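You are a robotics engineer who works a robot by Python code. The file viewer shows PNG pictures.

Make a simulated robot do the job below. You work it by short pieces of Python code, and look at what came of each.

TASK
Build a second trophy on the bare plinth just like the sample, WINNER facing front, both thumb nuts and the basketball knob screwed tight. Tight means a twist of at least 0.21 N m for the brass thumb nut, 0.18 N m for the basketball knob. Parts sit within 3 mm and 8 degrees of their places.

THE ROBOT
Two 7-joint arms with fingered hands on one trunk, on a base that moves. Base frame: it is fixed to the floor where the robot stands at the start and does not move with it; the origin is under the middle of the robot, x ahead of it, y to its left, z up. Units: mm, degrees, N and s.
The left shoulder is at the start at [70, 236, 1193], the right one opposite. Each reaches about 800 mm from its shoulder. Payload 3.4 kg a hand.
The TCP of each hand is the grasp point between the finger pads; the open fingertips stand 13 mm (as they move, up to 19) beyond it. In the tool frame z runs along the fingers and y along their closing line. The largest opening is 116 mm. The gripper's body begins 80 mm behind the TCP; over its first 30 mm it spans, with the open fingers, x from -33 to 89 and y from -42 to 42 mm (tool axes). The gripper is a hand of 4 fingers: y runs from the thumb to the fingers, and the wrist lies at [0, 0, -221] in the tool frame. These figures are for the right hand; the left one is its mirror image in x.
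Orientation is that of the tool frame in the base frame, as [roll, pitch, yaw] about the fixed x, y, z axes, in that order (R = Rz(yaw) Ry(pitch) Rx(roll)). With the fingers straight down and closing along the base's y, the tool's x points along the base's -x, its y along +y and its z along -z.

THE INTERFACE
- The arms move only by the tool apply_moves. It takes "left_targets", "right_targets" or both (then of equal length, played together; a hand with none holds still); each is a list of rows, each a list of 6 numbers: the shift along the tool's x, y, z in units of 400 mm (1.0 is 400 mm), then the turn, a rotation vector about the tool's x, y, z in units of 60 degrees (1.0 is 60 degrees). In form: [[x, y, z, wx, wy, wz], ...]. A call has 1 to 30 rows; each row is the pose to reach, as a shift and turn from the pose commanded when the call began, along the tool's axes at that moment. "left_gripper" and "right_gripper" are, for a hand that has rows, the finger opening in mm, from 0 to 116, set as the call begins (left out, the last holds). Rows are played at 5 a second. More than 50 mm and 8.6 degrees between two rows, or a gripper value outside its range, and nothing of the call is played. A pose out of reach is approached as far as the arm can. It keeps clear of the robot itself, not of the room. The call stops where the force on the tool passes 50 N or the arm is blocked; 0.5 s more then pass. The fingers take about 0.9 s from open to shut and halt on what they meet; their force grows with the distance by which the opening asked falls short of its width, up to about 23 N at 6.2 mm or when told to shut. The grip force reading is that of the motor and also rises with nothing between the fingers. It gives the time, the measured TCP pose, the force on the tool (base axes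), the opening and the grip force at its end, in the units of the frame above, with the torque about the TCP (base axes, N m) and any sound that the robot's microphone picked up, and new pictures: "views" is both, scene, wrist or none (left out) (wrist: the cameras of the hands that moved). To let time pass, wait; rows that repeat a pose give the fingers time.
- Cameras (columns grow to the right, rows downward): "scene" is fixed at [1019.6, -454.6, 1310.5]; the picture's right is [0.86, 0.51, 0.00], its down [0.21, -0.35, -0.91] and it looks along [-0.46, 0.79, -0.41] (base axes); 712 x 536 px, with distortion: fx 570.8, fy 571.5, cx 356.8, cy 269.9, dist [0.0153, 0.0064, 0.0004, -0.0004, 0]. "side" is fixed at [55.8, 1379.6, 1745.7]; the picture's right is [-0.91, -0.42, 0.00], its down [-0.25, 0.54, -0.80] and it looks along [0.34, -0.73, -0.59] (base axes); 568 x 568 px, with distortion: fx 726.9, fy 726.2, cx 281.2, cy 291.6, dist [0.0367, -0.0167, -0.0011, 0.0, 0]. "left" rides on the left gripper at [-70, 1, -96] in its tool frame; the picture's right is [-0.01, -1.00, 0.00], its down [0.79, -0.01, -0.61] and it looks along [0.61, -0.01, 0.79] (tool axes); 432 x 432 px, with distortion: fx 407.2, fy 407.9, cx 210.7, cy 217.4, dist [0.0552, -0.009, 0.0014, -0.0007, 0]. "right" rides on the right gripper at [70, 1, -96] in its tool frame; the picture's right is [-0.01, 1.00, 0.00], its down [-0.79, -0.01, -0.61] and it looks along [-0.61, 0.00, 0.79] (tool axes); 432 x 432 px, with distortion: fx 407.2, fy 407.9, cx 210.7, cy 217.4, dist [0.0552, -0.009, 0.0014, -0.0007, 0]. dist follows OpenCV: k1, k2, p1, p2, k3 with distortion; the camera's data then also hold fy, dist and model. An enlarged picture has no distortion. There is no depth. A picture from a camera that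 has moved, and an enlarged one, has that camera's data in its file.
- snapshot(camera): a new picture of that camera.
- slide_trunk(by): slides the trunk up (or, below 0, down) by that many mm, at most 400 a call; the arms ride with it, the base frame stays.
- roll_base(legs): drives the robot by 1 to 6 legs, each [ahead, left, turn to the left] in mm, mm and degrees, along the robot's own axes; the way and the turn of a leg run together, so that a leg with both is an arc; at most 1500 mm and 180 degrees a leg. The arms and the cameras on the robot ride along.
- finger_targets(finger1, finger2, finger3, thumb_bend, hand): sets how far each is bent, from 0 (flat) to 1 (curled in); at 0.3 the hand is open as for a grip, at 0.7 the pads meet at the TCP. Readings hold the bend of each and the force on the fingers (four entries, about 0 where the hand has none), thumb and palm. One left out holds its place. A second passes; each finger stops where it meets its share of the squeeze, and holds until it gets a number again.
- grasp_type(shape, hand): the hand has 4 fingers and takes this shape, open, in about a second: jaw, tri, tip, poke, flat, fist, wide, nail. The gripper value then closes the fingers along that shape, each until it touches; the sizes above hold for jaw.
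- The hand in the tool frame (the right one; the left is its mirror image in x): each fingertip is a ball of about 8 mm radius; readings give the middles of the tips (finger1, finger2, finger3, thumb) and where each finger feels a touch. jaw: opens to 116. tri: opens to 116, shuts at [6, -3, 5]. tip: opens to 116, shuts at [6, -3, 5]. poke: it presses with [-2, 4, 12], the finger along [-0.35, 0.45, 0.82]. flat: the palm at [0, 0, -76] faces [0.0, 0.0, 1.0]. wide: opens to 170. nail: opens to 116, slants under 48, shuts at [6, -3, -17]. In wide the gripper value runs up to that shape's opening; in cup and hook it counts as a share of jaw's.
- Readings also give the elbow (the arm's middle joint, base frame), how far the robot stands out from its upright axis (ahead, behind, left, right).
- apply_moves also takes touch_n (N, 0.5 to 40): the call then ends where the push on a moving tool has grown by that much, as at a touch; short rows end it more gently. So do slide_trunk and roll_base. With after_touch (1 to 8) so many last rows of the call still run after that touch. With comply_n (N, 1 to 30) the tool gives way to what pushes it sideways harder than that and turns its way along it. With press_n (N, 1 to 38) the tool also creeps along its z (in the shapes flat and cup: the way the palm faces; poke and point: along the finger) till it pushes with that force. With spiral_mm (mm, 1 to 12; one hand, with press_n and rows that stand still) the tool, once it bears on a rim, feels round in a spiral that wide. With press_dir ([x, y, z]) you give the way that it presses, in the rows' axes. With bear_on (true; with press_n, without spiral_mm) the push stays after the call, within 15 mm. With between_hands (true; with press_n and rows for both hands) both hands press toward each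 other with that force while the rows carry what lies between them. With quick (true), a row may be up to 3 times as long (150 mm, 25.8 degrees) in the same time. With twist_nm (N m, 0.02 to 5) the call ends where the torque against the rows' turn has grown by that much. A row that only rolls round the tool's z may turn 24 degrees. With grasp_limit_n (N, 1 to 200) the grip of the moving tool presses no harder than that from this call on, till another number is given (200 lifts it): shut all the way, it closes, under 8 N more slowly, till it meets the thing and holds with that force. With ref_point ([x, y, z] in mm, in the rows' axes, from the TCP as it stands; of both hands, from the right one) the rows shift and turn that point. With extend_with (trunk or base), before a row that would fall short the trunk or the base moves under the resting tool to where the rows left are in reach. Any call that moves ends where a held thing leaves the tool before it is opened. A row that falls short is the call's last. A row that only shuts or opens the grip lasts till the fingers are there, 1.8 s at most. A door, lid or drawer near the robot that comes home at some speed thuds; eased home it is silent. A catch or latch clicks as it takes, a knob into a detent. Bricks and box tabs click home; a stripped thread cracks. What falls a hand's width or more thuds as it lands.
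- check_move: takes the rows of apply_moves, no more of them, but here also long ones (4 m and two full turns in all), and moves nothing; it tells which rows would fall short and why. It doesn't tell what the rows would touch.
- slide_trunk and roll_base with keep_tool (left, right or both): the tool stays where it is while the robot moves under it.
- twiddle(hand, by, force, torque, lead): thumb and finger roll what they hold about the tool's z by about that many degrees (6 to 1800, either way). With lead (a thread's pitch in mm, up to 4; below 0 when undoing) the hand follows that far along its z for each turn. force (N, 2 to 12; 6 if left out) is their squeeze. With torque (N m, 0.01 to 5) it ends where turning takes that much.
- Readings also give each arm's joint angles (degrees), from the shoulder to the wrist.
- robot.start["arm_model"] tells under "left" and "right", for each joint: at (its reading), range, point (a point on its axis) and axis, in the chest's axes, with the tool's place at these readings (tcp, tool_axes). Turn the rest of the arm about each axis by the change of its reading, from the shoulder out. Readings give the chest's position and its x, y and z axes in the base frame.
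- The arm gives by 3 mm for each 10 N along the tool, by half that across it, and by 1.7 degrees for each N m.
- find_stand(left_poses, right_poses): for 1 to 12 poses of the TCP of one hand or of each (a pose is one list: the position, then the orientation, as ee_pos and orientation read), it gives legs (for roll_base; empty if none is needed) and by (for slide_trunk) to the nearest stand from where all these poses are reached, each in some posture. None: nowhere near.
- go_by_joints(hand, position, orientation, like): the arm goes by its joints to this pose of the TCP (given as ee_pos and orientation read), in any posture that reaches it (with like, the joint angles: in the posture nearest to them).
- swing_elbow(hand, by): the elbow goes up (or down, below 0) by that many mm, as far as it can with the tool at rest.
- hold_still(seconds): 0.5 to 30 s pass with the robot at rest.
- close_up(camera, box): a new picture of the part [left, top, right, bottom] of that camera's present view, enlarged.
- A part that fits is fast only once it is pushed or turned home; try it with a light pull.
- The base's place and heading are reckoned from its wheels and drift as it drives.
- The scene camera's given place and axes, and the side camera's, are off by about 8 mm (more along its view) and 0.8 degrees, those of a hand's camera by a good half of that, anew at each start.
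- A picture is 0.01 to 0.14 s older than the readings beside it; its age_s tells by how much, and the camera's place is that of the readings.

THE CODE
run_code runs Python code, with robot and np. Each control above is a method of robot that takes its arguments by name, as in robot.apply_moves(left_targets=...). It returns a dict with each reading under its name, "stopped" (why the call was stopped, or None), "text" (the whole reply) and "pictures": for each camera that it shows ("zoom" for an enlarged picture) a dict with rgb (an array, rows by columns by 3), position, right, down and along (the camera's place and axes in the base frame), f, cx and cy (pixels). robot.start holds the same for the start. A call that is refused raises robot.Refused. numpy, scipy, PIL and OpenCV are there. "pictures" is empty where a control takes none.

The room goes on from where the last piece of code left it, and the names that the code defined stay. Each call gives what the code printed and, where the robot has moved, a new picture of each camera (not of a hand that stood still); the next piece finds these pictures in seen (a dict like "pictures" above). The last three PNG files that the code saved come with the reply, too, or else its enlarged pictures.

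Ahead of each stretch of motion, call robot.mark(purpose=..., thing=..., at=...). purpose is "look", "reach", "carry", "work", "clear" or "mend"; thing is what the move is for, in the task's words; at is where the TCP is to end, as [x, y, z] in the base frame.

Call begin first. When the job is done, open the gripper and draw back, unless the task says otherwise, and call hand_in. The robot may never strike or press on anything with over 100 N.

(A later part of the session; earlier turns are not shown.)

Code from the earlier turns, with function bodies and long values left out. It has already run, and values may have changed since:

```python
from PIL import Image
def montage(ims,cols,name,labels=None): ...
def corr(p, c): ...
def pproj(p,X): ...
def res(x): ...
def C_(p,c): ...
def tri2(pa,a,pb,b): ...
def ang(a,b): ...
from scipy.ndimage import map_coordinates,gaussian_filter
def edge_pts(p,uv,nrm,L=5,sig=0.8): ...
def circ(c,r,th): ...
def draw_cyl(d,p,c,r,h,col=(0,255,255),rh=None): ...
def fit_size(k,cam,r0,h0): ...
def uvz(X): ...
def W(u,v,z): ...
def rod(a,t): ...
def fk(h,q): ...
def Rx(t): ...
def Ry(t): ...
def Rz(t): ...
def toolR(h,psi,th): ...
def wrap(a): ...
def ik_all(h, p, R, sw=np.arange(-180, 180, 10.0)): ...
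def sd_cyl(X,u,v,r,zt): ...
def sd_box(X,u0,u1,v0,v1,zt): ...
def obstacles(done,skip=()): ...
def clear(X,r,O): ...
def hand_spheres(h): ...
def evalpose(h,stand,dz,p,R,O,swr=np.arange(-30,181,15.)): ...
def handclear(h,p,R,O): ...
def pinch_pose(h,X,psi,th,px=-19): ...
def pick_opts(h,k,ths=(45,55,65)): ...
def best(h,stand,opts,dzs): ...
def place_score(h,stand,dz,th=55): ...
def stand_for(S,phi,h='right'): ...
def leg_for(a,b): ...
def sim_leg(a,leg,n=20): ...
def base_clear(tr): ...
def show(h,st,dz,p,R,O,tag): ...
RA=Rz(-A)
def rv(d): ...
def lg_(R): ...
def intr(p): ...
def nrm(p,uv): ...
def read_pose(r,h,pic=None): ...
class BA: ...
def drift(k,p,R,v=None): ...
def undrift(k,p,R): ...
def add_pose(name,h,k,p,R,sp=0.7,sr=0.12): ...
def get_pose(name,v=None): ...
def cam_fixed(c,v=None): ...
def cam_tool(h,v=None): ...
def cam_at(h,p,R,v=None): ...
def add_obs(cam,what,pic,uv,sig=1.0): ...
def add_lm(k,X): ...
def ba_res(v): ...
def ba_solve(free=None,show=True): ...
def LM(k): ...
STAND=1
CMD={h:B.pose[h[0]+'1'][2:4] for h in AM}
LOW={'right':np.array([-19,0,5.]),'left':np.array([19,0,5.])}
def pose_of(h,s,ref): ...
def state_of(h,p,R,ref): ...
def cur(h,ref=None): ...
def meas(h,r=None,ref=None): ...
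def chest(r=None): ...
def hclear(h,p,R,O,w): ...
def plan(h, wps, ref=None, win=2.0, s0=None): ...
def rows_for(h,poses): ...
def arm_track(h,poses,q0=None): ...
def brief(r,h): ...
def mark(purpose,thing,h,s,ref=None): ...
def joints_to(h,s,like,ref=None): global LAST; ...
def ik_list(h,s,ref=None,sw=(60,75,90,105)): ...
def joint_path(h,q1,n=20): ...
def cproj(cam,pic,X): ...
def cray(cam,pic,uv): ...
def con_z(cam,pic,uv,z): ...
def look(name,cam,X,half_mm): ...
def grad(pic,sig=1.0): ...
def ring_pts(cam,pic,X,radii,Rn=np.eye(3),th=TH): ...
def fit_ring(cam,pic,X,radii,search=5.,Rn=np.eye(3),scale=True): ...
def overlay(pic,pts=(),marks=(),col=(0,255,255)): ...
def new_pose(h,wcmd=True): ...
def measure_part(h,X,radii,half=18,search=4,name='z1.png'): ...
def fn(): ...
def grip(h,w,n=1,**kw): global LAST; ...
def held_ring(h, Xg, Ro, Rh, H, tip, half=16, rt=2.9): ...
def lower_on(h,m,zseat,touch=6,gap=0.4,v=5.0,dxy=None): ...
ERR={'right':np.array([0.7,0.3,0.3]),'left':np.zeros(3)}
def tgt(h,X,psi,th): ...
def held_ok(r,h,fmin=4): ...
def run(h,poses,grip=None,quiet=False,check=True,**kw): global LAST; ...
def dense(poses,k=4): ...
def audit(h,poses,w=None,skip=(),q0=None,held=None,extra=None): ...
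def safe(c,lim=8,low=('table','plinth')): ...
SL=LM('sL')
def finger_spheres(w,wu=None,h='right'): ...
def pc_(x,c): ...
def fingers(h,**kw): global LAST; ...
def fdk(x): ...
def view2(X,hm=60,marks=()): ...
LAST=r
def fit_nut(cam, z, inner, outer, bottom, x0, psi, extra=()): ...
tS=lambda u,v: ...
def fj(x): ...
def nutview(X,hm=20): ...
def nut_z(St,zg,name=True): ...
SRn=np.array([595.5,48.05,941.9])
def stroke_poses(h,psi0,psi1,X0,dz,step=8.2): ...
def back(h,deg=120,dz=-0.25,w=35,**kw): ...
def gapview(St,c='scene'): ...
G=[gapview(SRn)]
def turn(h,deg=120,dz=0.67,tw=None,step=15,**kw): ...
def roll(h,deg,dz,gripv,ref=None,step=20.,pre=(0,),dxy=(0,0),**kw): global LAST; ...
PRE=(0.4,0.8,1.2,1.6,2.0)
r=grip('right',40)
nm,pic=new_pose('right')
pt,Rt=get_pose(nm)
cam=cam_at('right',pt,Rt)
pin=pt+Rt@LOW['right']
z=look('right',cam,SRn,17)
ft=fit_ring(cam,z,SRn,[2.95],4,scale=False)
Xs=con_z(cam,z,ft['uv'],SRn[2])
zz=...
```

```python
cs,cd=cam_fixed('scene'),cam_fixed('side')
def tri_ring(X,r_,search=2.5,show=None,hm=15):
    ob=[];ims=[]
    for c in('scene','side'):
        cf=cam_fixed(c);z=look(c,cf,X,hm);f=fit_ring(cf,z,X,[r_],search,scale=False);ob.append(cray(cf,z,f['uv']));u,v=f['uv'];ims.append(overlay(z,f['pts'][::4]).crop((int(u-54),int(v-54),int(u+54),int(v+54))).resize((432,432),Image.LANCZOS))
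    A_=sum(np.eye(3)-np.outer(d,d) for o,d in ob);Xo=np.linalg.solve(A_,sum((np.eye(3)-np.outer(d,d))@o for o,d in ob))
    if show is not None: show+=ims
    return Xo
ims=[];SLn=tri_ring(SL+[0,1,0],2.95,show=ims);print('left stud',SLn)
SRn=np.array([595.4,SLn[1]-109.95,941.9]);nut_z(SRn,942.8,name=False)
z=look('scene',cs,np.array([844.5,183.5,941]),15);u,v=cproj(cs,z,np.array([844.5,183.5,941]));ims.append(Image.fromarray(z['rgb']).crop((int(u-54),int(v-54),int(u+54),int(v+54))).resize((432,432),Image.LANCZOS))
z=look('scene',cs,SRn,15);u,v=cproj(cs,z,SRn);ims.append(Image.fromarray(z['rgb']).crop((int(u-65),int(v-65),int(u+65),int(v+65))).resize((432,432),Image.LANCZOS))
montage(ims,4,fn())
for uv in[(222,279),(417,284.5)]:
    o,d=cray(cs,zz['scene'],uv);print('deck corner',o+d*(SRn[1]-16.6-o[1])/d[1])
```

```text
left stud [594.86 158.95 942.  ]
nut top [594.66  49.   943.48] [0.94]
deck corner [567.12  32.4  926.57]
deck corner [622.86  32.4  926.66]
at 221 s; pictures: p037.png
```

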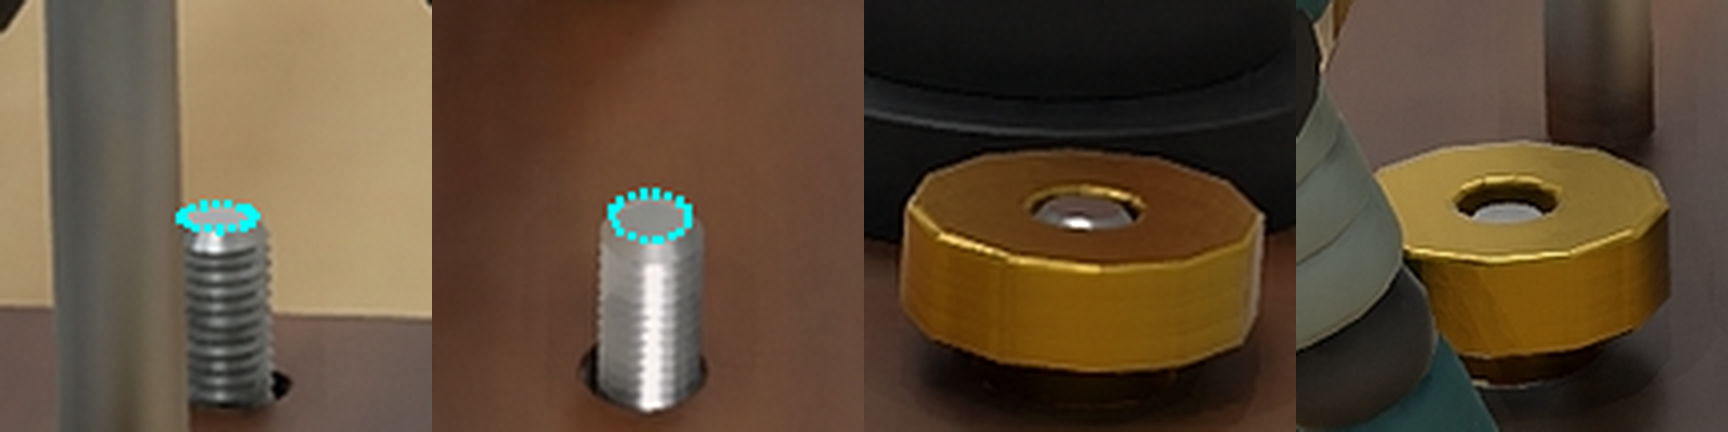

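```python
def nut_torque(r,h,ref=None):
    ref=LOW[h] if ref is None else ref;R=pose_of(h,cur(h,ref),ref)[1];Fv=RA@np.array(r[h+'_wrist_force']);return (RA@np.array(r[h+'_ft_torque'])+np.cross(-R@ref/1000,Fv))[2]
AXR=np.array([595.8,49.3,938.6]);ERR['right']=np.array([-0.5,-0.1,0.2])
r=run('right',plan('right',[((AXR[0],AXR[1],AXR[2],-30,0),12)],win=1.0),quiet=True)
mark('work','thumb nut','right',[SRn[0],SRn[1],937,-150,0])
for i in range(4):
    r=roll('right',120,0.6,0,step=8.3,pre=PRE);tq=nut_torque(r,'right');print('   torque on nut axis %.2f'%tq,r['right_fingertips'][1:3])
    if r['stopped'] or tq>0.12: break
    held_ok(r,'right');r=back('right',pre=(0.5,1.5),dz=-0.22,w=36)
G.append(gapview(SRn));montage(G[-2:],2,fn());print(cur('right'))
```

```text
t 226.7 roll 120 F [ 2.52 -1.94  1.3 ] Tq [-0.01 -0.04 -0.01] ff [0.1, 11.0, 14.1, 0.1, 0.0] m-c [-0.5   1.73 -0.93 -0.01] 
   torque on nut axis 0.05 [[-18.5, 15.7, 3.2], [-19.3, -17.4, 3.7]]
t 229.0 roll -120 F [-0.32  0.26 -0.2 ] Tq [ 0.03 -0.05  0.  ] ff [0.0, 0.0, 0.0, 0.0, 0.0] m-c [-2.42  2.46 -0.91  0.49] 
t 233.5 roll 120 F [ 5.23 -1.55  2.1 ] Tq [-0.04 -0.1  -0.02] ff [0.0, 7.8, 14.7, 0.1, 0.0] m-c [-0.73  1.98 -0.98  0.09] 
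   torque on nut axis 0.06 [[-19.1, 13.5, 2.5], [-19.1, -15.4, 3.3]]
t 236.7 roll -120 F [1.06 0.39 2.4 ] Tq [ 0.02  0.04 -0.07] ff [0.0, 0.1, 1.6, 0.0, 0.0] m-c [-2.26  2.78 -1.87  0.59] 
t 241.3 roll 120 F [ 9.55 -2.23  7.  ] Tq [-0.07 -0.25 -0.01] ff [0.0, 8.3, 26.0, 0.0, 0.1] m-c [-0.32  1.    1.03 -0.11] 
   torque on nut axis 0.12 [[-18.3, 18.3, 3.2], [-19.0, -16.2, 3.5]]
t 244.5 roll -120 F [ 0.19 -0.53  1.3 ] Tq [ 0.08  0.01 -0.04] ff [0.0, 0.0, 1.0, 0.0, 0.1] m-c [-2.92  0.67 -0.12  0.49] 
t 247.1 roll 33 F [ 0.76 -0.02 -1.3 ] Tq [-0.02  0.02 -0.01] ff [0.0, 10.7, 11.4, 0.0, 0.0] m-c [-1.93  3.35 -1.25 -0.  ] stopped in row 11 (right hand): the held thing left the tool; the commanded pose is now th
   torque on nut axis 0.00 [[-18.6, 17.2, 3.3], [-19.2, -13.9, 3.8]]
[595.8   49.3  937.29 -63.11  -0.     0.  ]
at 247 s; pictures: scene, right, side, p038.png
```

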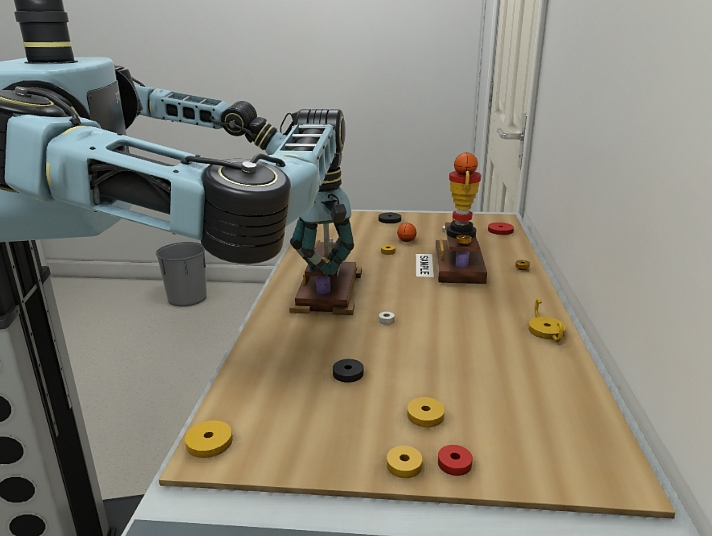

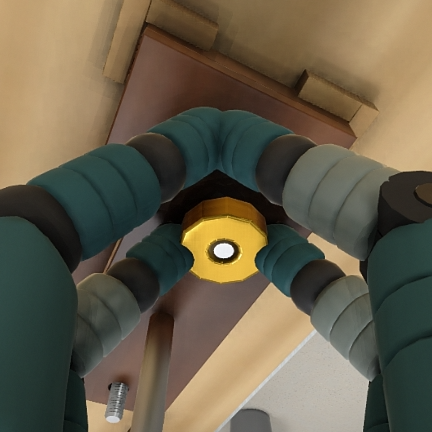

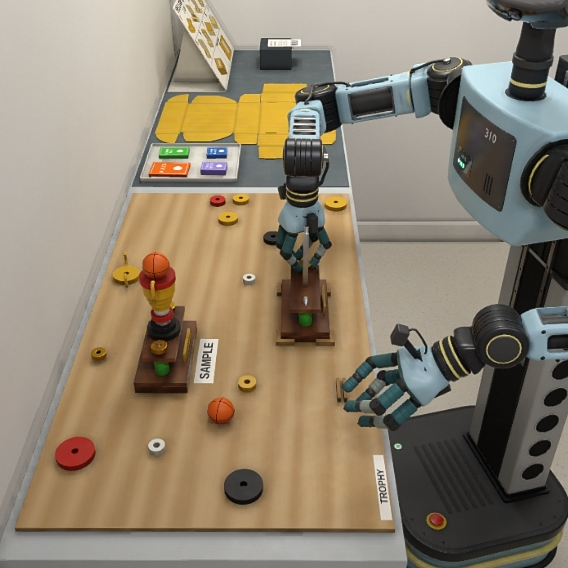

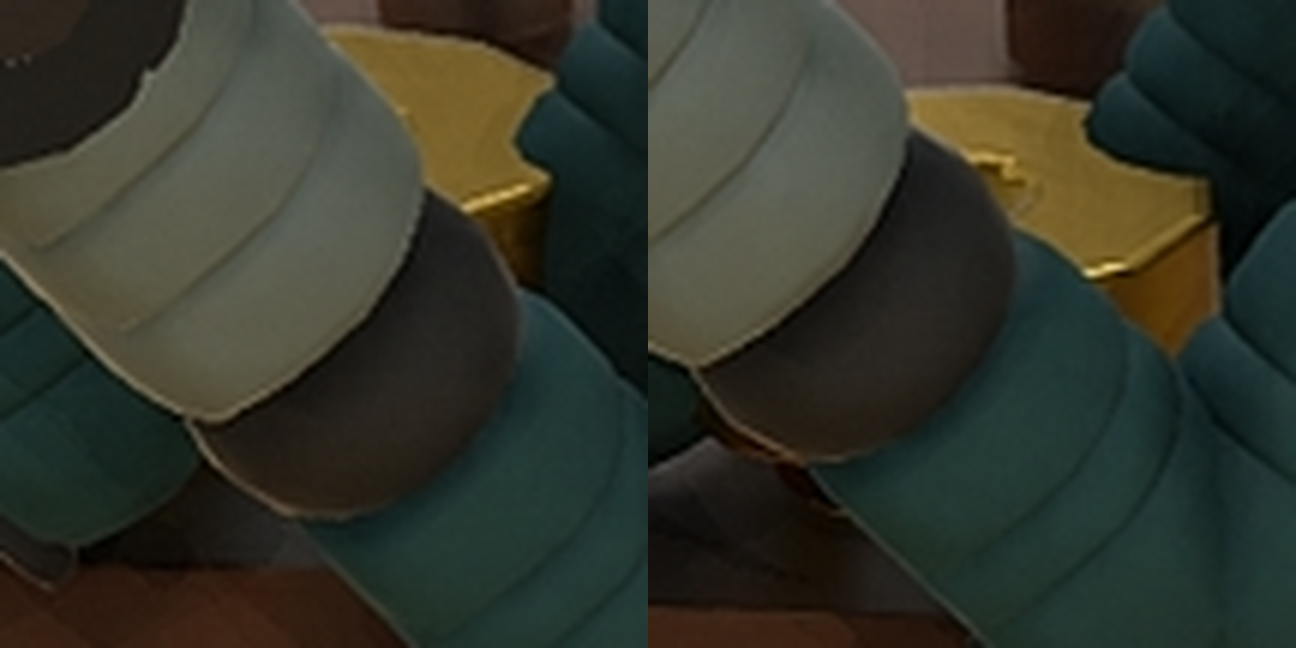

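```python
print(r['stopped']);mark('mend','thumb nut','right',[SRn[0],SRn[1],938,-30,0]);CMD['right']=read_pose(r,'right')
s=cur('right');ps=[pose_of('right',s,LOW['right'])]*2+plan('right',[((595.3,49.3,937.6,-34,0),12)],win=1.0)
r=run('right',ps,grip=37)
def stud_offset(h,St,save=True):
    nm,pic=new_pose(h);pt,Rt=get_pose(nm);cam=cam_at(h,pt,Rt);pin=pt+Rt@LOW[h];z=look(h,cam,St,17);ft=fit_ring(cam,z,St,[2.95],4,scale=False);Xs=con_z(cam,z,ft['uv'],St[2])
    fo=fit_ring(cam,z,Xs,[13.2],2.5,scale=False);o,d=cray(cam,z,fo['uv']);t=(Xs-o)[:2]@d[:2]/(d[:2]@d[:2]);Xn=o+d*t
    print('stud tip',Xs,ft['radii'],ft['ok'],'nut top',Xn,'pinch',pin,'cmd',cur(h)[:3],'stud-pinch',Xs-pin)
    if save: overlay(z,np.concatenate([ft['pts'],fo['pts']]),[ft['uv'],fo['uv']]).save(fn())
    return Xs,pin
Xs,pin=stud_offset('right',SRn)
zz=view2([595,103,900],60,[[595+a_*27.8,104+b_*71.6,926.8] for a_ in(-1,1) for b_ in(-1,1)]+[LM(k)+[0,1,0] for k in('cFR','cFL','cBR','cBL')])
```

```text
stopped in row 11 (right hand): the held thing left the tool; the commanded pose is now the measured one
t 249.7 stopped: None | meas [595.8   48.02 939.04 -33.61  -0.    -0.2 ] | meas-cmd [ 0.5  -1.28  1.44  0.39  0.   -0.2 ] 
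  F [ 0.37 -0.39  0.  ] Tq [ 0.   -0.01  0.03] w 35.1 gf 0.1 ff [0.1, 0.0, 0.1, 0.1, 0.0, 0.0] 
  q [76.4, 27.7, -79.2, 100.6, -101.1, 96.4, 29.7] elbow [ 560.75 -266.91 1139.7 ] chest z 1192.5
  > right joints allow a turn about the tool's z of: [150.0, -200.0]
stud tip [594.36  48.   941.9 ] [2.96] [1.] nut top [594.39  48.04 941.74] pinch [595.18  48.37 938.  ] cmd [595.3  49.3 937.6] stud-pinch [-0.81 -0.37  3.9 ]
at 250 s; pictures: scene, right, side, p039.png, p040.png
```

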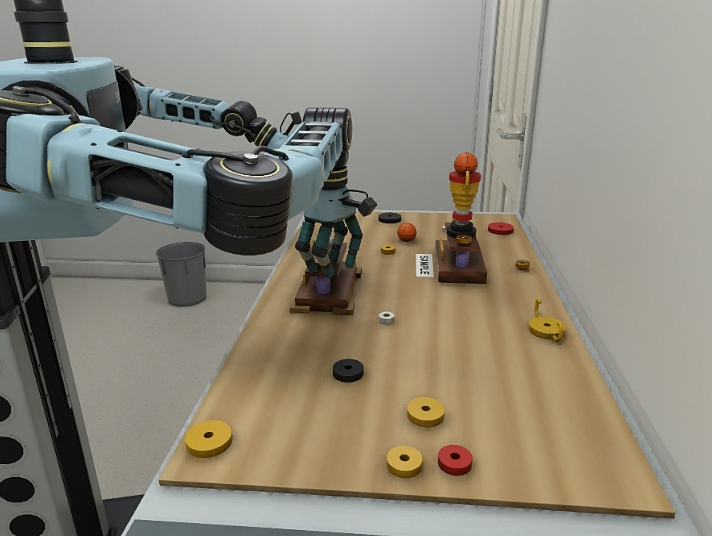

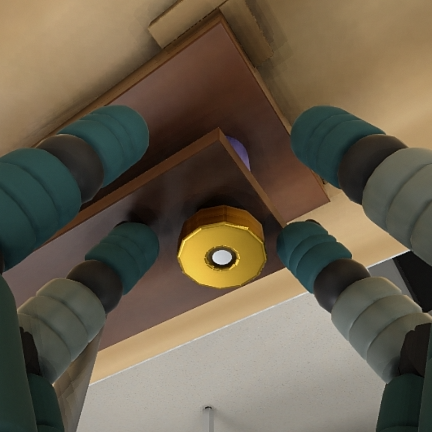

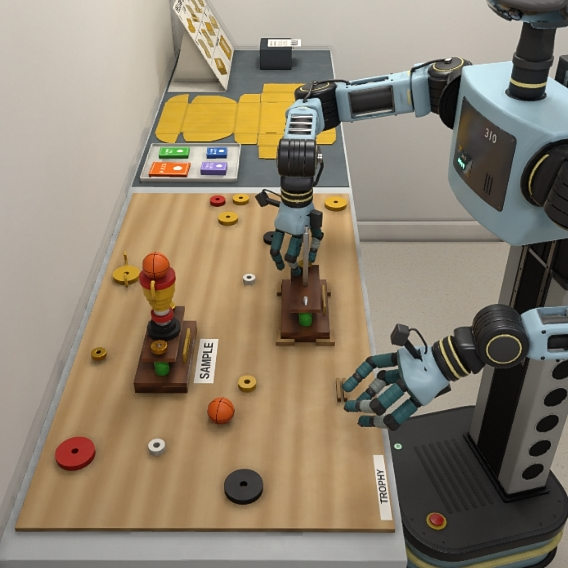

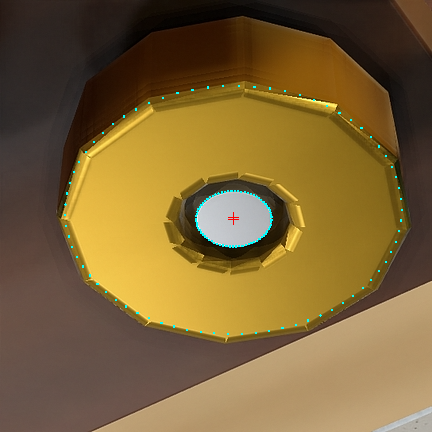

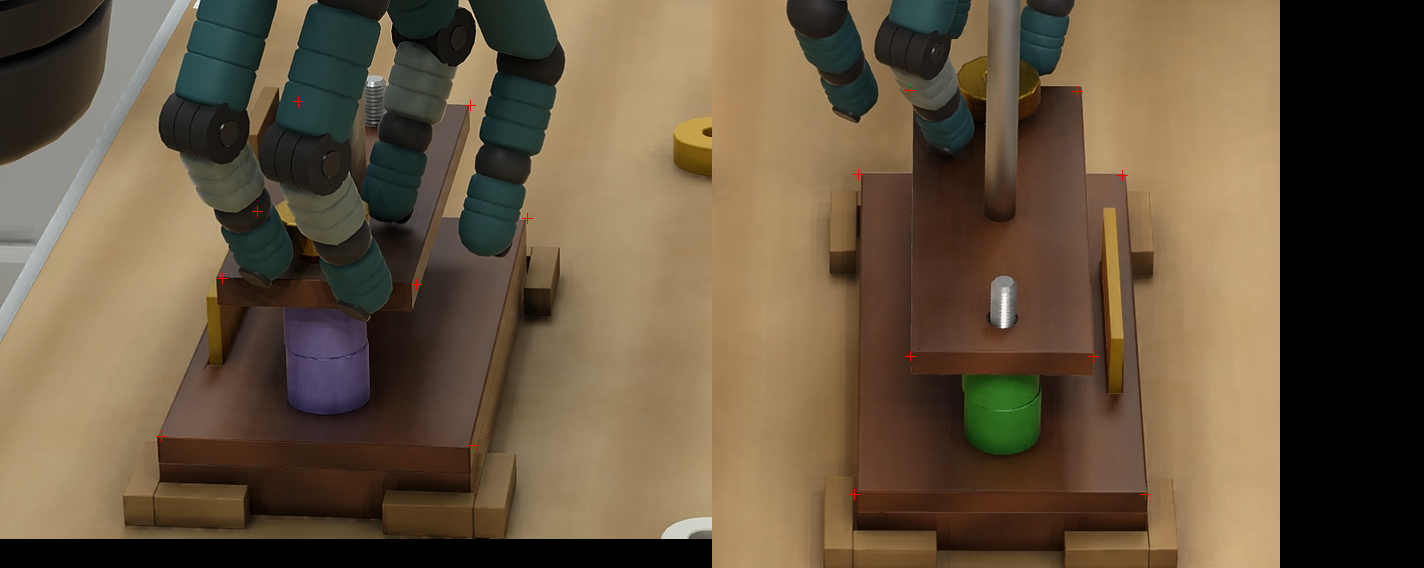

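```python
mark('work','thumb nut','right',[594.4,48,937,-150,0])
def step_turn(h,deg,dz,gripv=None,pre=(),dxy=(0,0),ref=None,still=3,step=8.3,**kw):
    global LAST
    ref=LOW[h] if ref is None else ref;n=int(np.ceil(abs(deg)/step));s=cur(h,ref);ps=[]
    for a_ in pre: x=s.copy();x[3]-=a_;x[:2]+=dxy;ps.append(pose_of(h,x,ref))
    for i in list(range(1,n+1))+[n]*still: x=s.copy();x[3]-=deg*i/n;x[2]-=dz*i/n;x[:2]+=dxy;ps.append(pose_of(h,x,ref))
    r=run(h,ps,grip=gripv,quiet=True,check=False,**kw)
    print('t %.1f psi %.0f F'%(r['time_s'],cur(h,ref)[3]),RA@np.array(r[h+'_wrist_force']),'axis torque %.3f'%nut_torque(r,h,ref),'ff',r[h+'_finger forces'][:5],'m-c',(meas(h,r,ref)-cur(h,ref))[:4])
    known=('time_s','left_','right_','trunk travel','robot x','stands out','chest ','right joints','left joints','stopped in')
    for l in r['text'].split('\n'):
        if not l.startswith(known): print('  >',l)
    return r
r=step_turn('right',38,0.6,gripv=0,pre=(0.3,0.6,0.9,1.2,1.5,1.8),dxy=(-0.75,-0.35))
for i in range(2):
    if r['stopped'] or nut_torque(r,'right')>0.12 or np.linalg.norm(r['right_wrist_force'])>5: break
    r=step_turn('right',39,0.14)
print(r['right_fingertips'],r['right_touch'])
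```

```text
t 252.6 psi -72 F [-0.39 -0.37  1.2 ] axis torque 0.031 ff [0.1, 12.8, 11.9, 0.1, 0.1] m-c [-0.96 -0.82  0.04  0.69]
t 254.8 psi -111 F [ 0.14 -0.17 -2.1 ] axis torque 0.014 ff [0.0, 11.7, 12.0, 0.0, 0.0] m-c [-0.86 -2.38 -0.69  0.59]
t 256.5 psi -150 F [ 0.47  0.77 -1.8 ] axis torque -0.018 ff [0.0, 11.5, 11.5, 0.1, 0.1] m-c [-0.02 -0.86 -0.11  0.49]
[[18.8, 7.5, 3.6], [-18.9, 19.1, 4.5], [-18.2, -18.4, 4.3], [17.9, -2.7, 4.3]] [None, [-17.6, 12.7, 3.8], [-19.3, -12.8, 3.8], None]
at 257 s; pictures: scene, right, side
```

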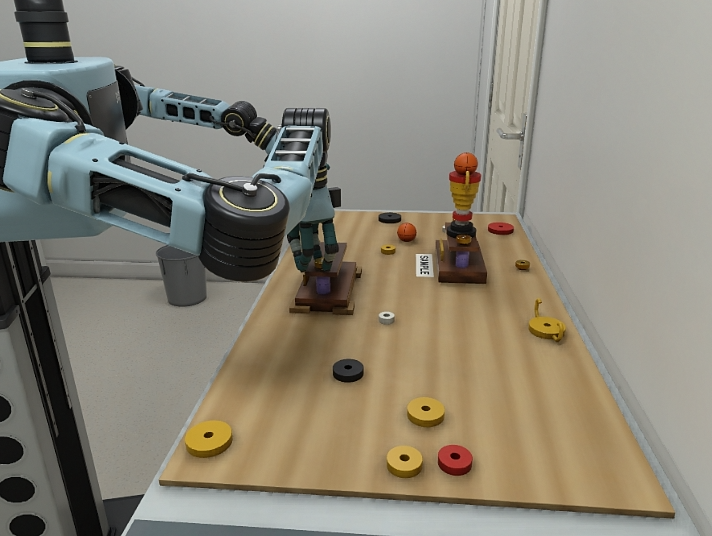

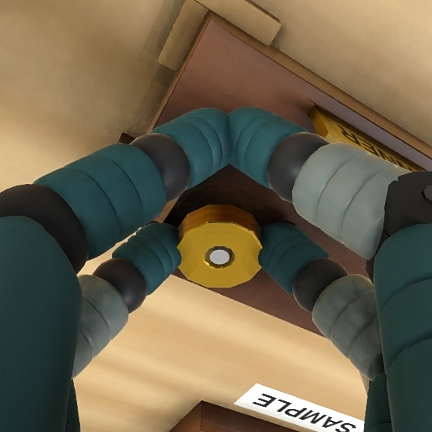

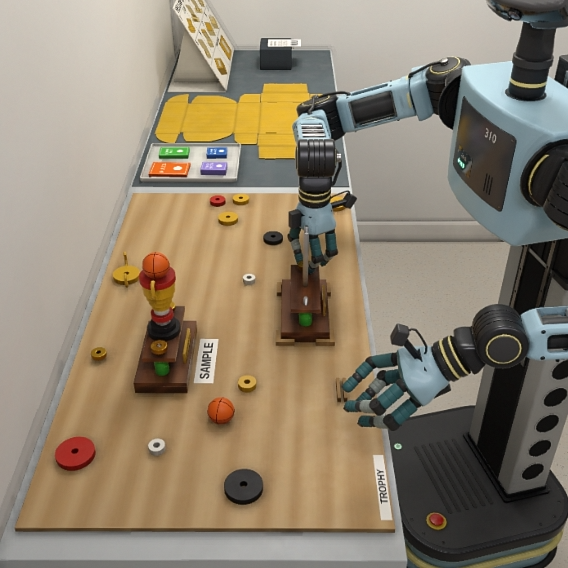

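```python
def guarded_stroke(h,parts=(60,60),dz=0.42,lim=0.11,ref=None):
    for i,d in enumerate(parts):
        r=step_turn(h,d,dz*d/120,gripv=0 if i==0 else None,pre=(0.3,0.6,0.9,1.2,1.5,1.8) if i==0 else (),ref=ref,still=2)
        if r['stopped'] or nut_torque(r,h,ref)>lim or np.linalg.norm(r[h+'_wrist_force'])>5: return r,True
    return r,False
r=back('right',pre=(0.5,1.5),dz=0,w=37)
r,stop=guarded_stroke('right');print(stop,r['right_fingertips'],r['right_touch'])
```

```text
t 258.9 roll -120 F [-0.09  0.04  0.4 ] Tq [ 0.02 -0.01  0.01] ff [0.1, 0.0, 0.0, 0.0, 0.0] m-c [-0.93 -0.92  0.59  0.69] 
t 262.3 psi -90 F [-1.47 -0.31 -2.3 ] axis torque 0.042 ff [0.1, 13.6, 12.9, 0.1, 0.1] m-c [0.19 1.05 1.13 0.49]
t 264.4 psi -150 F [-0.23  0.22 -2.4 ] axis torque 0.054 ff [0.1, 13.9, 13.1, 0.0, 0.0] m-c [ 0.12 -0.61  1.51  0.49]
False [[18.9, 3.0, 3.5], [-18.0, 17.7, 5.2], [-19.1, -17.9, 4.1], [19.5, -6.0, 3.1]] [None, [-18.7, 13.1, 4.6], [-17.5, -13.0, 3.9], None]
at 264 s; pictures: scene, right, side
```

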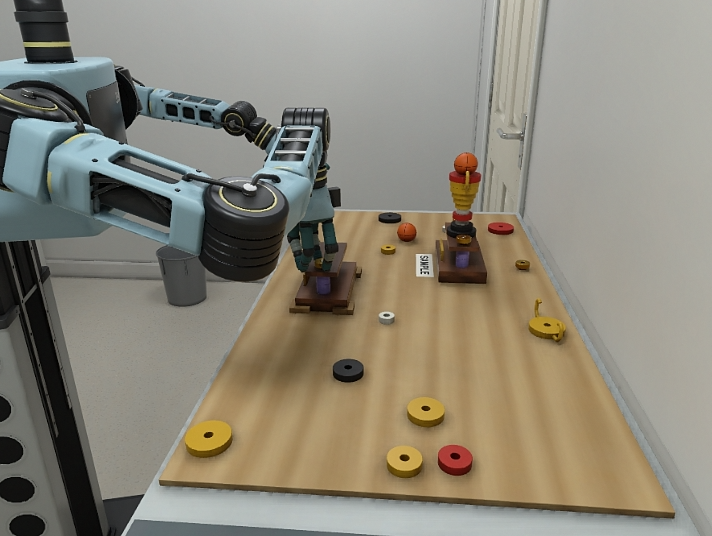

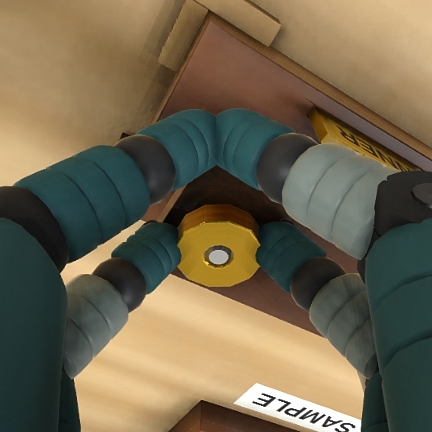

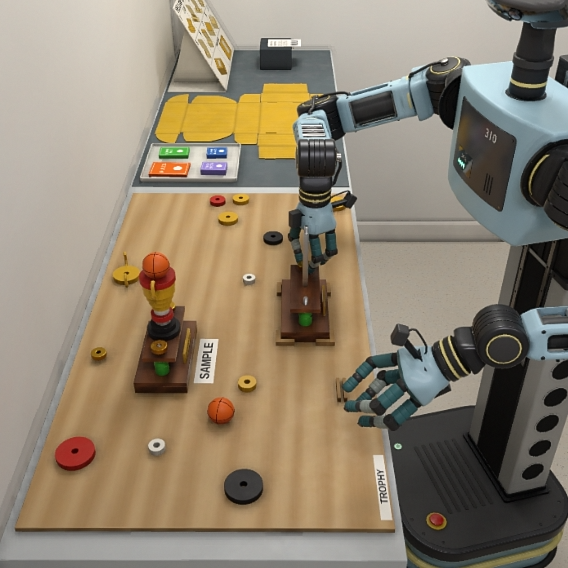

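```python
for k_ in range(2):
    r=back('right',pre=(0.5,1.5),dz=0,w=37)
    r,stop=guarded_stroke('right')
    if stop: break
print(stop,r['right_fingertips'],r['right_touch'])
Xs,pin=stud_offset('right',np.array([594.4,48,941.9]))
```

```text
t 268.8 roll -120 F [-0.24  0.44  0.2 ] Tq [-0.03  0.03 -0.02] ff [0.1, 0.1, 0.0, 0.0, 0.0] m-c [-0.12 -1.89  0.07  0.49] 
t 272.1 psi -90 F [-0.79 -0.52 -2.6 ] axis torque 0.135 ff [0.0, 13.3, 12.5, 0.0, 0.0] m-c [-0.79 -0.69  1.35  0.39]
True [[18.8, 5.7, 3.8], [-19.1, 17.8, 4.8], [-19.3, -18.9, 4.5], [18.7, -4.5, 4.8]] [None, [-19.3, 12.9, 3.6], [-17.5, -13.8, 4.4], None]
stud tip [594.27  48.28 941.9 ] [2.95] [1.] nut top [594.31  48.28 941.09] pinch [593.85  48.39 937.28] cmd [594.55  48.95 936.09] stud-pinch [ 0.43 -0.11  4.62]
at 272 s; pictures: scene, right, side, p041.png
```

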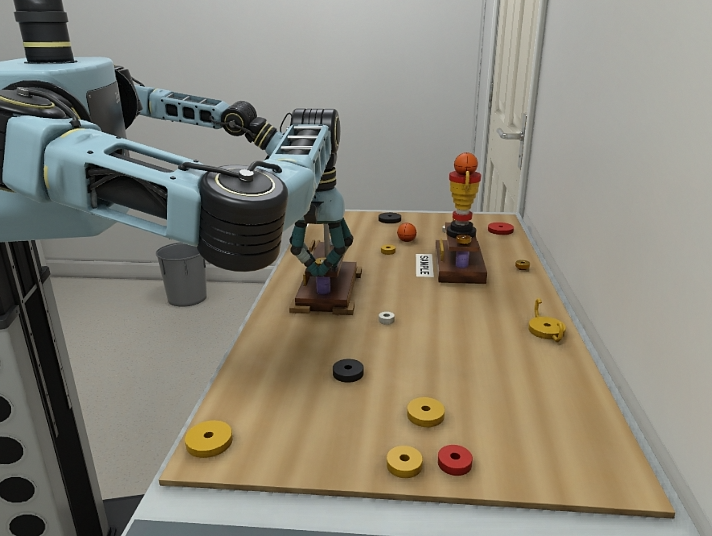

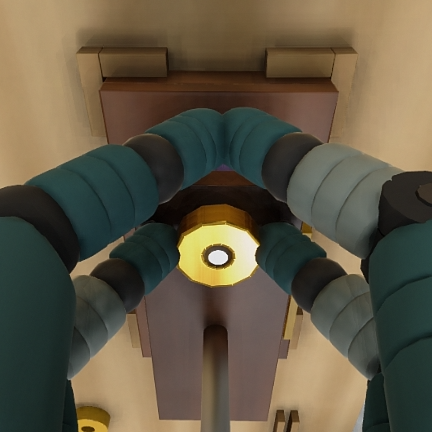

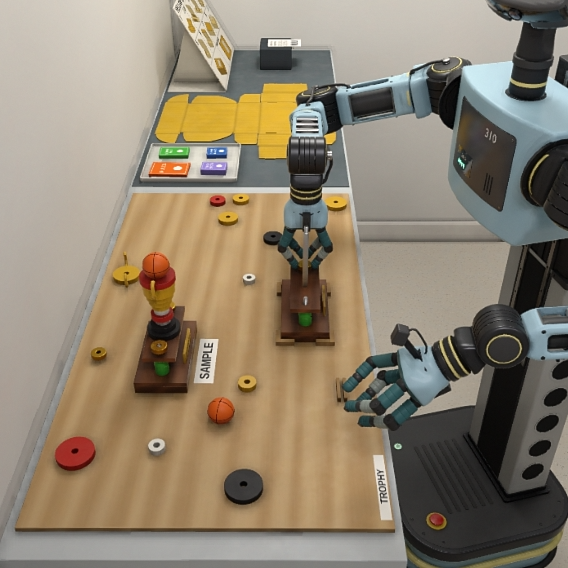

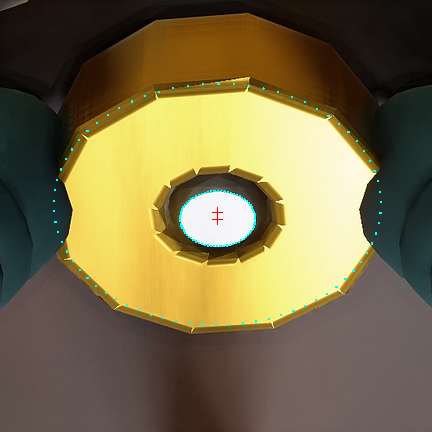

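```python
def nutpic(h):
    p,R=drift(STAND,*CMD[h]);cam=cam_at(h,p,R);return Image.fromarray(look(h,cam,p+R@LOW[h]+[0,0,3],18)['rgb'])
N_=[nutpic('right')]
r=step_turn('right',10,0.1,gripv=0,pre=(0.3,0.6,0.9),still=4,step=5,grasp_limit_n=200);N_.append(nutpic('right'))
for i in range(2):
    if r['stopped'] or nut_torque(r,'right')>0.27 or np.linalg.norm(r['right_wrist_force'])>7: break
    r=step_turn('right',10,0.03,still=4,step=5);N_.append(nutpic('right'))
montage(N_,4,fn());print(r['right_fingertips'],r['right_touch'],r['right_ft_torque'])
```

```text
t 274.0 psi -100 F [ 1.33 -1.17 -2.  ] axis torque 0.169 ff [0.0, 20.1, 20.1, 0.1, 0.0] m-c [-1.47 -1.82  2.15  0.79]
t 275.3 psi -110 F [ 1.13  1.02 -1.4 ] axis torque 0.194 ff [0.0, 20.4, 21.2, 0.0, 0.1] m-c [-1.1  -1.24  1.51  0.79]
t 276.6 psi -120 F [ 0.12  0.5  -1.5 ] axis torque 0.237 ff [0.0, 22.0, 21.4, 0.1, 0.1] m-c [ 0.03 -1.5   1.78  0.69]
[[18.8, 5.7, 3.8], [-19.1, 17.8, 4.8], [-19.3, -18.9, 4.5], [18.7, -4.0, 2.3]] [None, [-19.9, 13.3, 4.2], [-17.3, -14.1, 4.9], None] [-0.07, 0.04, 0.24]
at 277 s; pictures: scene, right, side, p042.png
```

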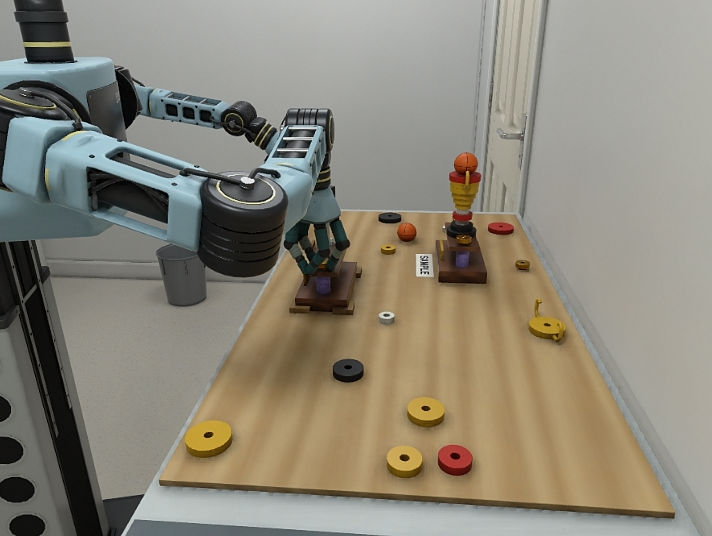

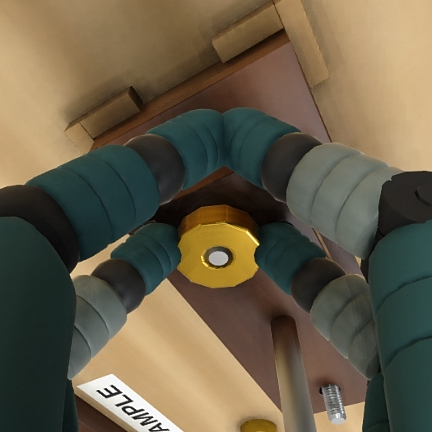

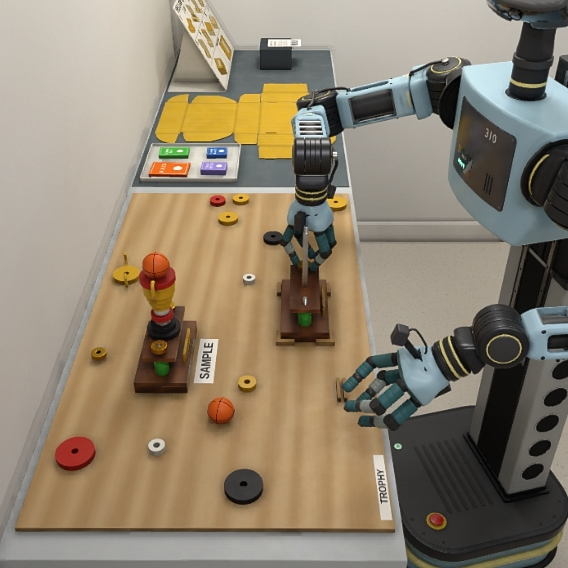

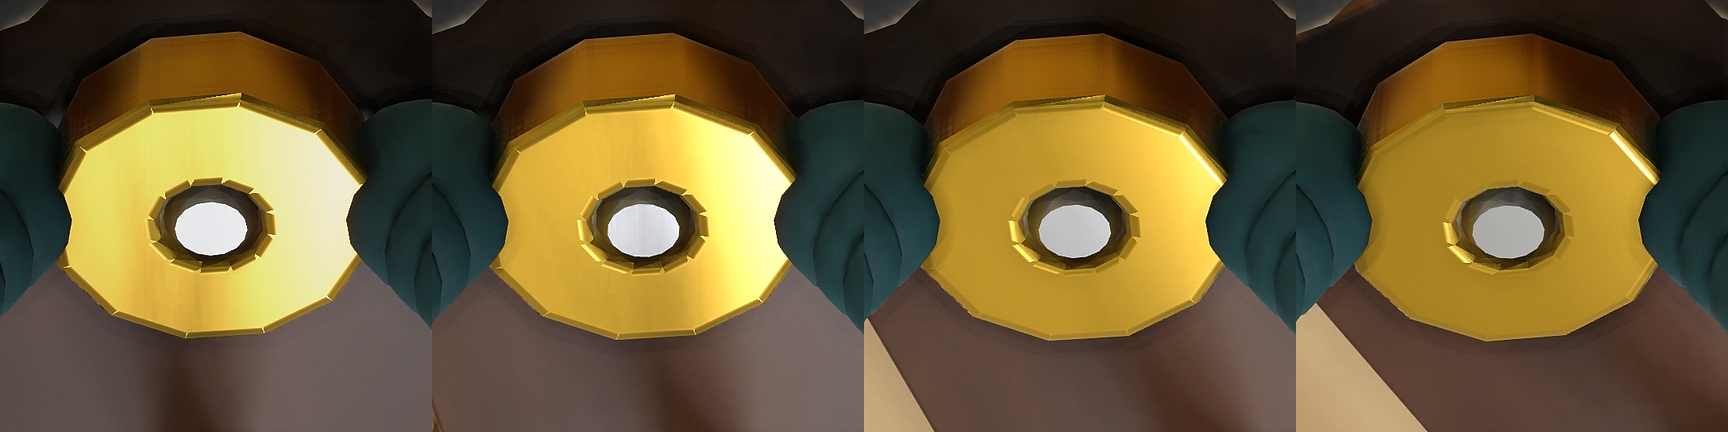

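```python
r=step_turn('right',18,0.06,still=5,step=6);N_.append(nutpic('right'));montage(N_[-2:],2,fn());print(r['right_ft_torque'])
```

```text
t 280.3 psi -138 F [-5.66 -5.53  0.4 ] axis torque 0.146 ff [0.0, 20.7, 18.3, 0.0, 0.0] m-c [-2.51 -3.19  2.04  0.69]
[0.01, 0.0, 0.14]
at 280 s; pictures: scene, right, side, p043.png
```

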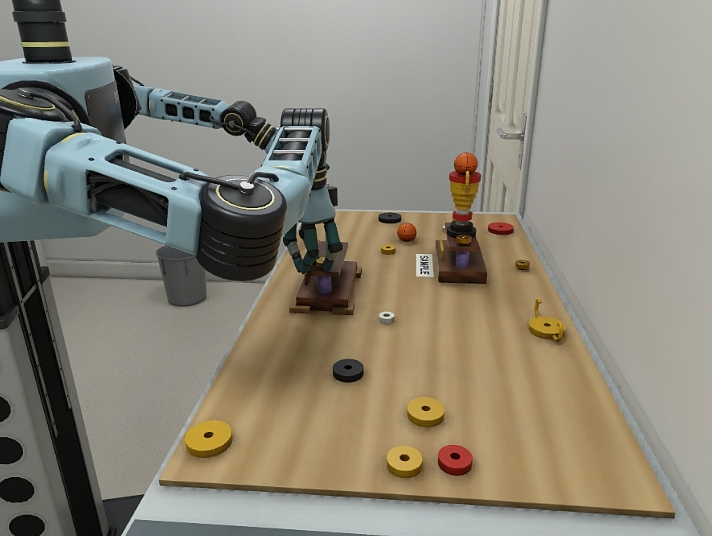

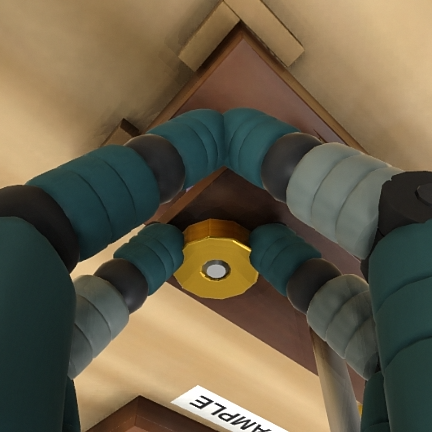

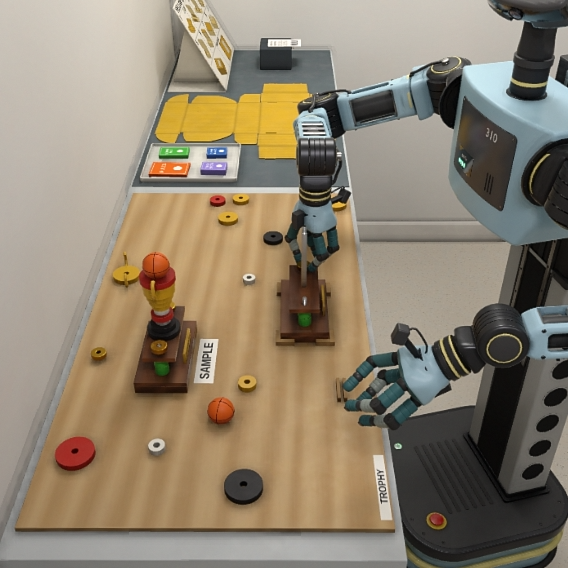

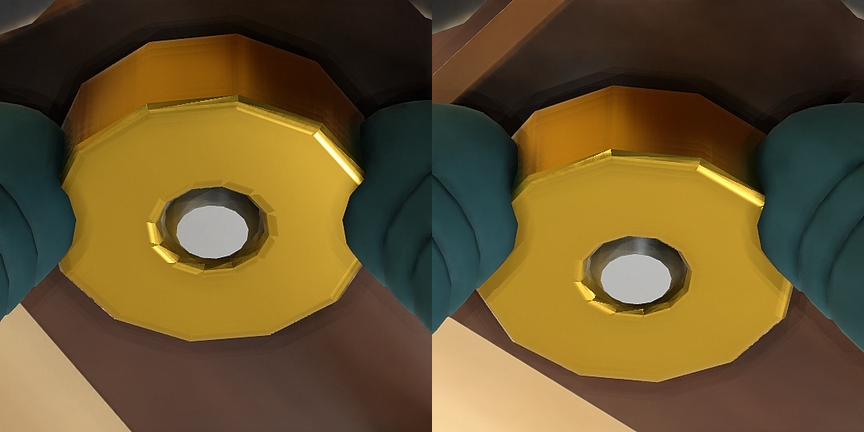

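```python
print(r['right_fingertips'],r['right_touch'])
s=cur('right');ps=[pose_of('right',s,LOW['right'])]*2+plan('right',[((s[0],s[1],s[2],-70,0),30)],win=0.8)
r=run('right',ps,grip=38)
def nut_phase(h,St,ztop=941.3,save=True):
    nm,pic=new_pose(h);pt,Rt=get_pose(nm);cam=cam_at(h,pt,Rt);pin=pt+Rt@LOW[h];z=look(h,cam,St,17);ft=fit_ring(cam,z,St,[2.95],4,scale=False);Xs=con_z(cam,z,ft['uv'],St[2])
    gx,gy=grad(z,1.0);best_=(-1,);t=np.linspace(0.08,0.92,12);psi=state_of(h,pt,Rt,LOW[h])[3]
    def poly(x):
        an=np.radians(x[3]+30*np.arange(13));Vx=np.stack([x[0]+x[2]*np.cos(an),x[1]+x[2]*np.sin(an),0*an+ztop-0.6],1);uv=cproj(cam,z,Vx);d=uv[1:]-uv[:-1];n=np.stack([d[:,1],-d[:,0]],1)/np.linalg.norm(d,axis=1)[:,None]
        return (uv[:-1,None]+d[:,None]*t[None,:,None]).reshape(-1,2),np.repeat(n,len(t),0)
    def score(x):
        p,n=poly(x);g=np.stack([map_coordinates(gx[...,c],p[:,::-1].T,order=1,mode='nearest')*n[:,0]+map_coordinates(gy[...,c],p[:,::-1].T,order=1,mode='nearest')*n[:,1] for c in range(3)],1);return np.sqrt(np.minimum(np.linalg.norm(g,axis=1),25)).mean()
    from scipy.optimize import minimize
    c_=sorted([(-score([Xs[0]+du,Xs[1]+dv,13.55,ph]),du,dv,ph) for du in(-.4,0,.4) for dv in(-.4,0,.4) for ph in range(0,30,2)])[:4]
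    o=min([minimize(lambda x:-score(x),[Xs[0]+du,Xs[1]+dv,13.55,ph],method='Nelder-Mead',options=dict(initial_simplex=np.array([Xs[0]+du,Xs[1]+dv,13.55,ph])+np.vstack([np.zeros(4),np.diag([.2,.2,.15,1.5])]),xatol=0.02,fatol=1e-3)) for _,du,dv,ph in c_],key=lambda o:o.fun)
    print('stud',Xs,'stud-pinch',Xs-pin,'nut',o.x,'vertex azimuth mod 30: %.1f'%(o.x[3]%30),'psi %.1f'%psi)
    if save: overlay(z,poly(o.x)[0],[ft['uv']]).save(fn())
    return Xs,pin,o.x[3]%30
Xs,pin,ph=nut_phase('right',np.array([594.4,48.5,941.9]))
zz=view2([595,103,900],60,[LM(k) for k in('cFR','cFL','cBR','cBL')])
```

```text
[[18.8, 5.7, 3.8], [-18.9, 16.1, 4.4], [-19.3, -18.3, 4.1], [18.7, -4.0, 2.3]] [None, [-21.1, 12.0, 4.5], [-20.7, -12.6, 3.3], None]
t 284.3 stopped: None | meas [594.4   48.44 937.14 -69.61  -0.     0.3 ] | meas-cmd [-0.15 -0.51  1.27  0.39  0.    0.3 ] 
  F [ 0.18 -0.08 -0.1 ] Tq [0.03 0.03 0.  ] w 39.5 gf 0.0 ff [0.0, 0.1, 0.1, 0.0, 0.0, 0.0] 
  q [73.6, 29.3, -76.8, 104.4, -103.0, 98.0, 67.3] elbow [ 558.36 -273.95 1127.3 ] chest z 1192.2
  > right joints allow a turn about the tool's z of: [110.0, -240.0]
stud [597.02  49.38 941.9 ] stud-pinch [2.59 0.53 4.94] nut [597.02  49.45  13.52  20.82] vertex azimuth mod 30: 20.8 psi -69.6
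at 284 s; pictures: scene, right, side, p044.png, p045.png
```

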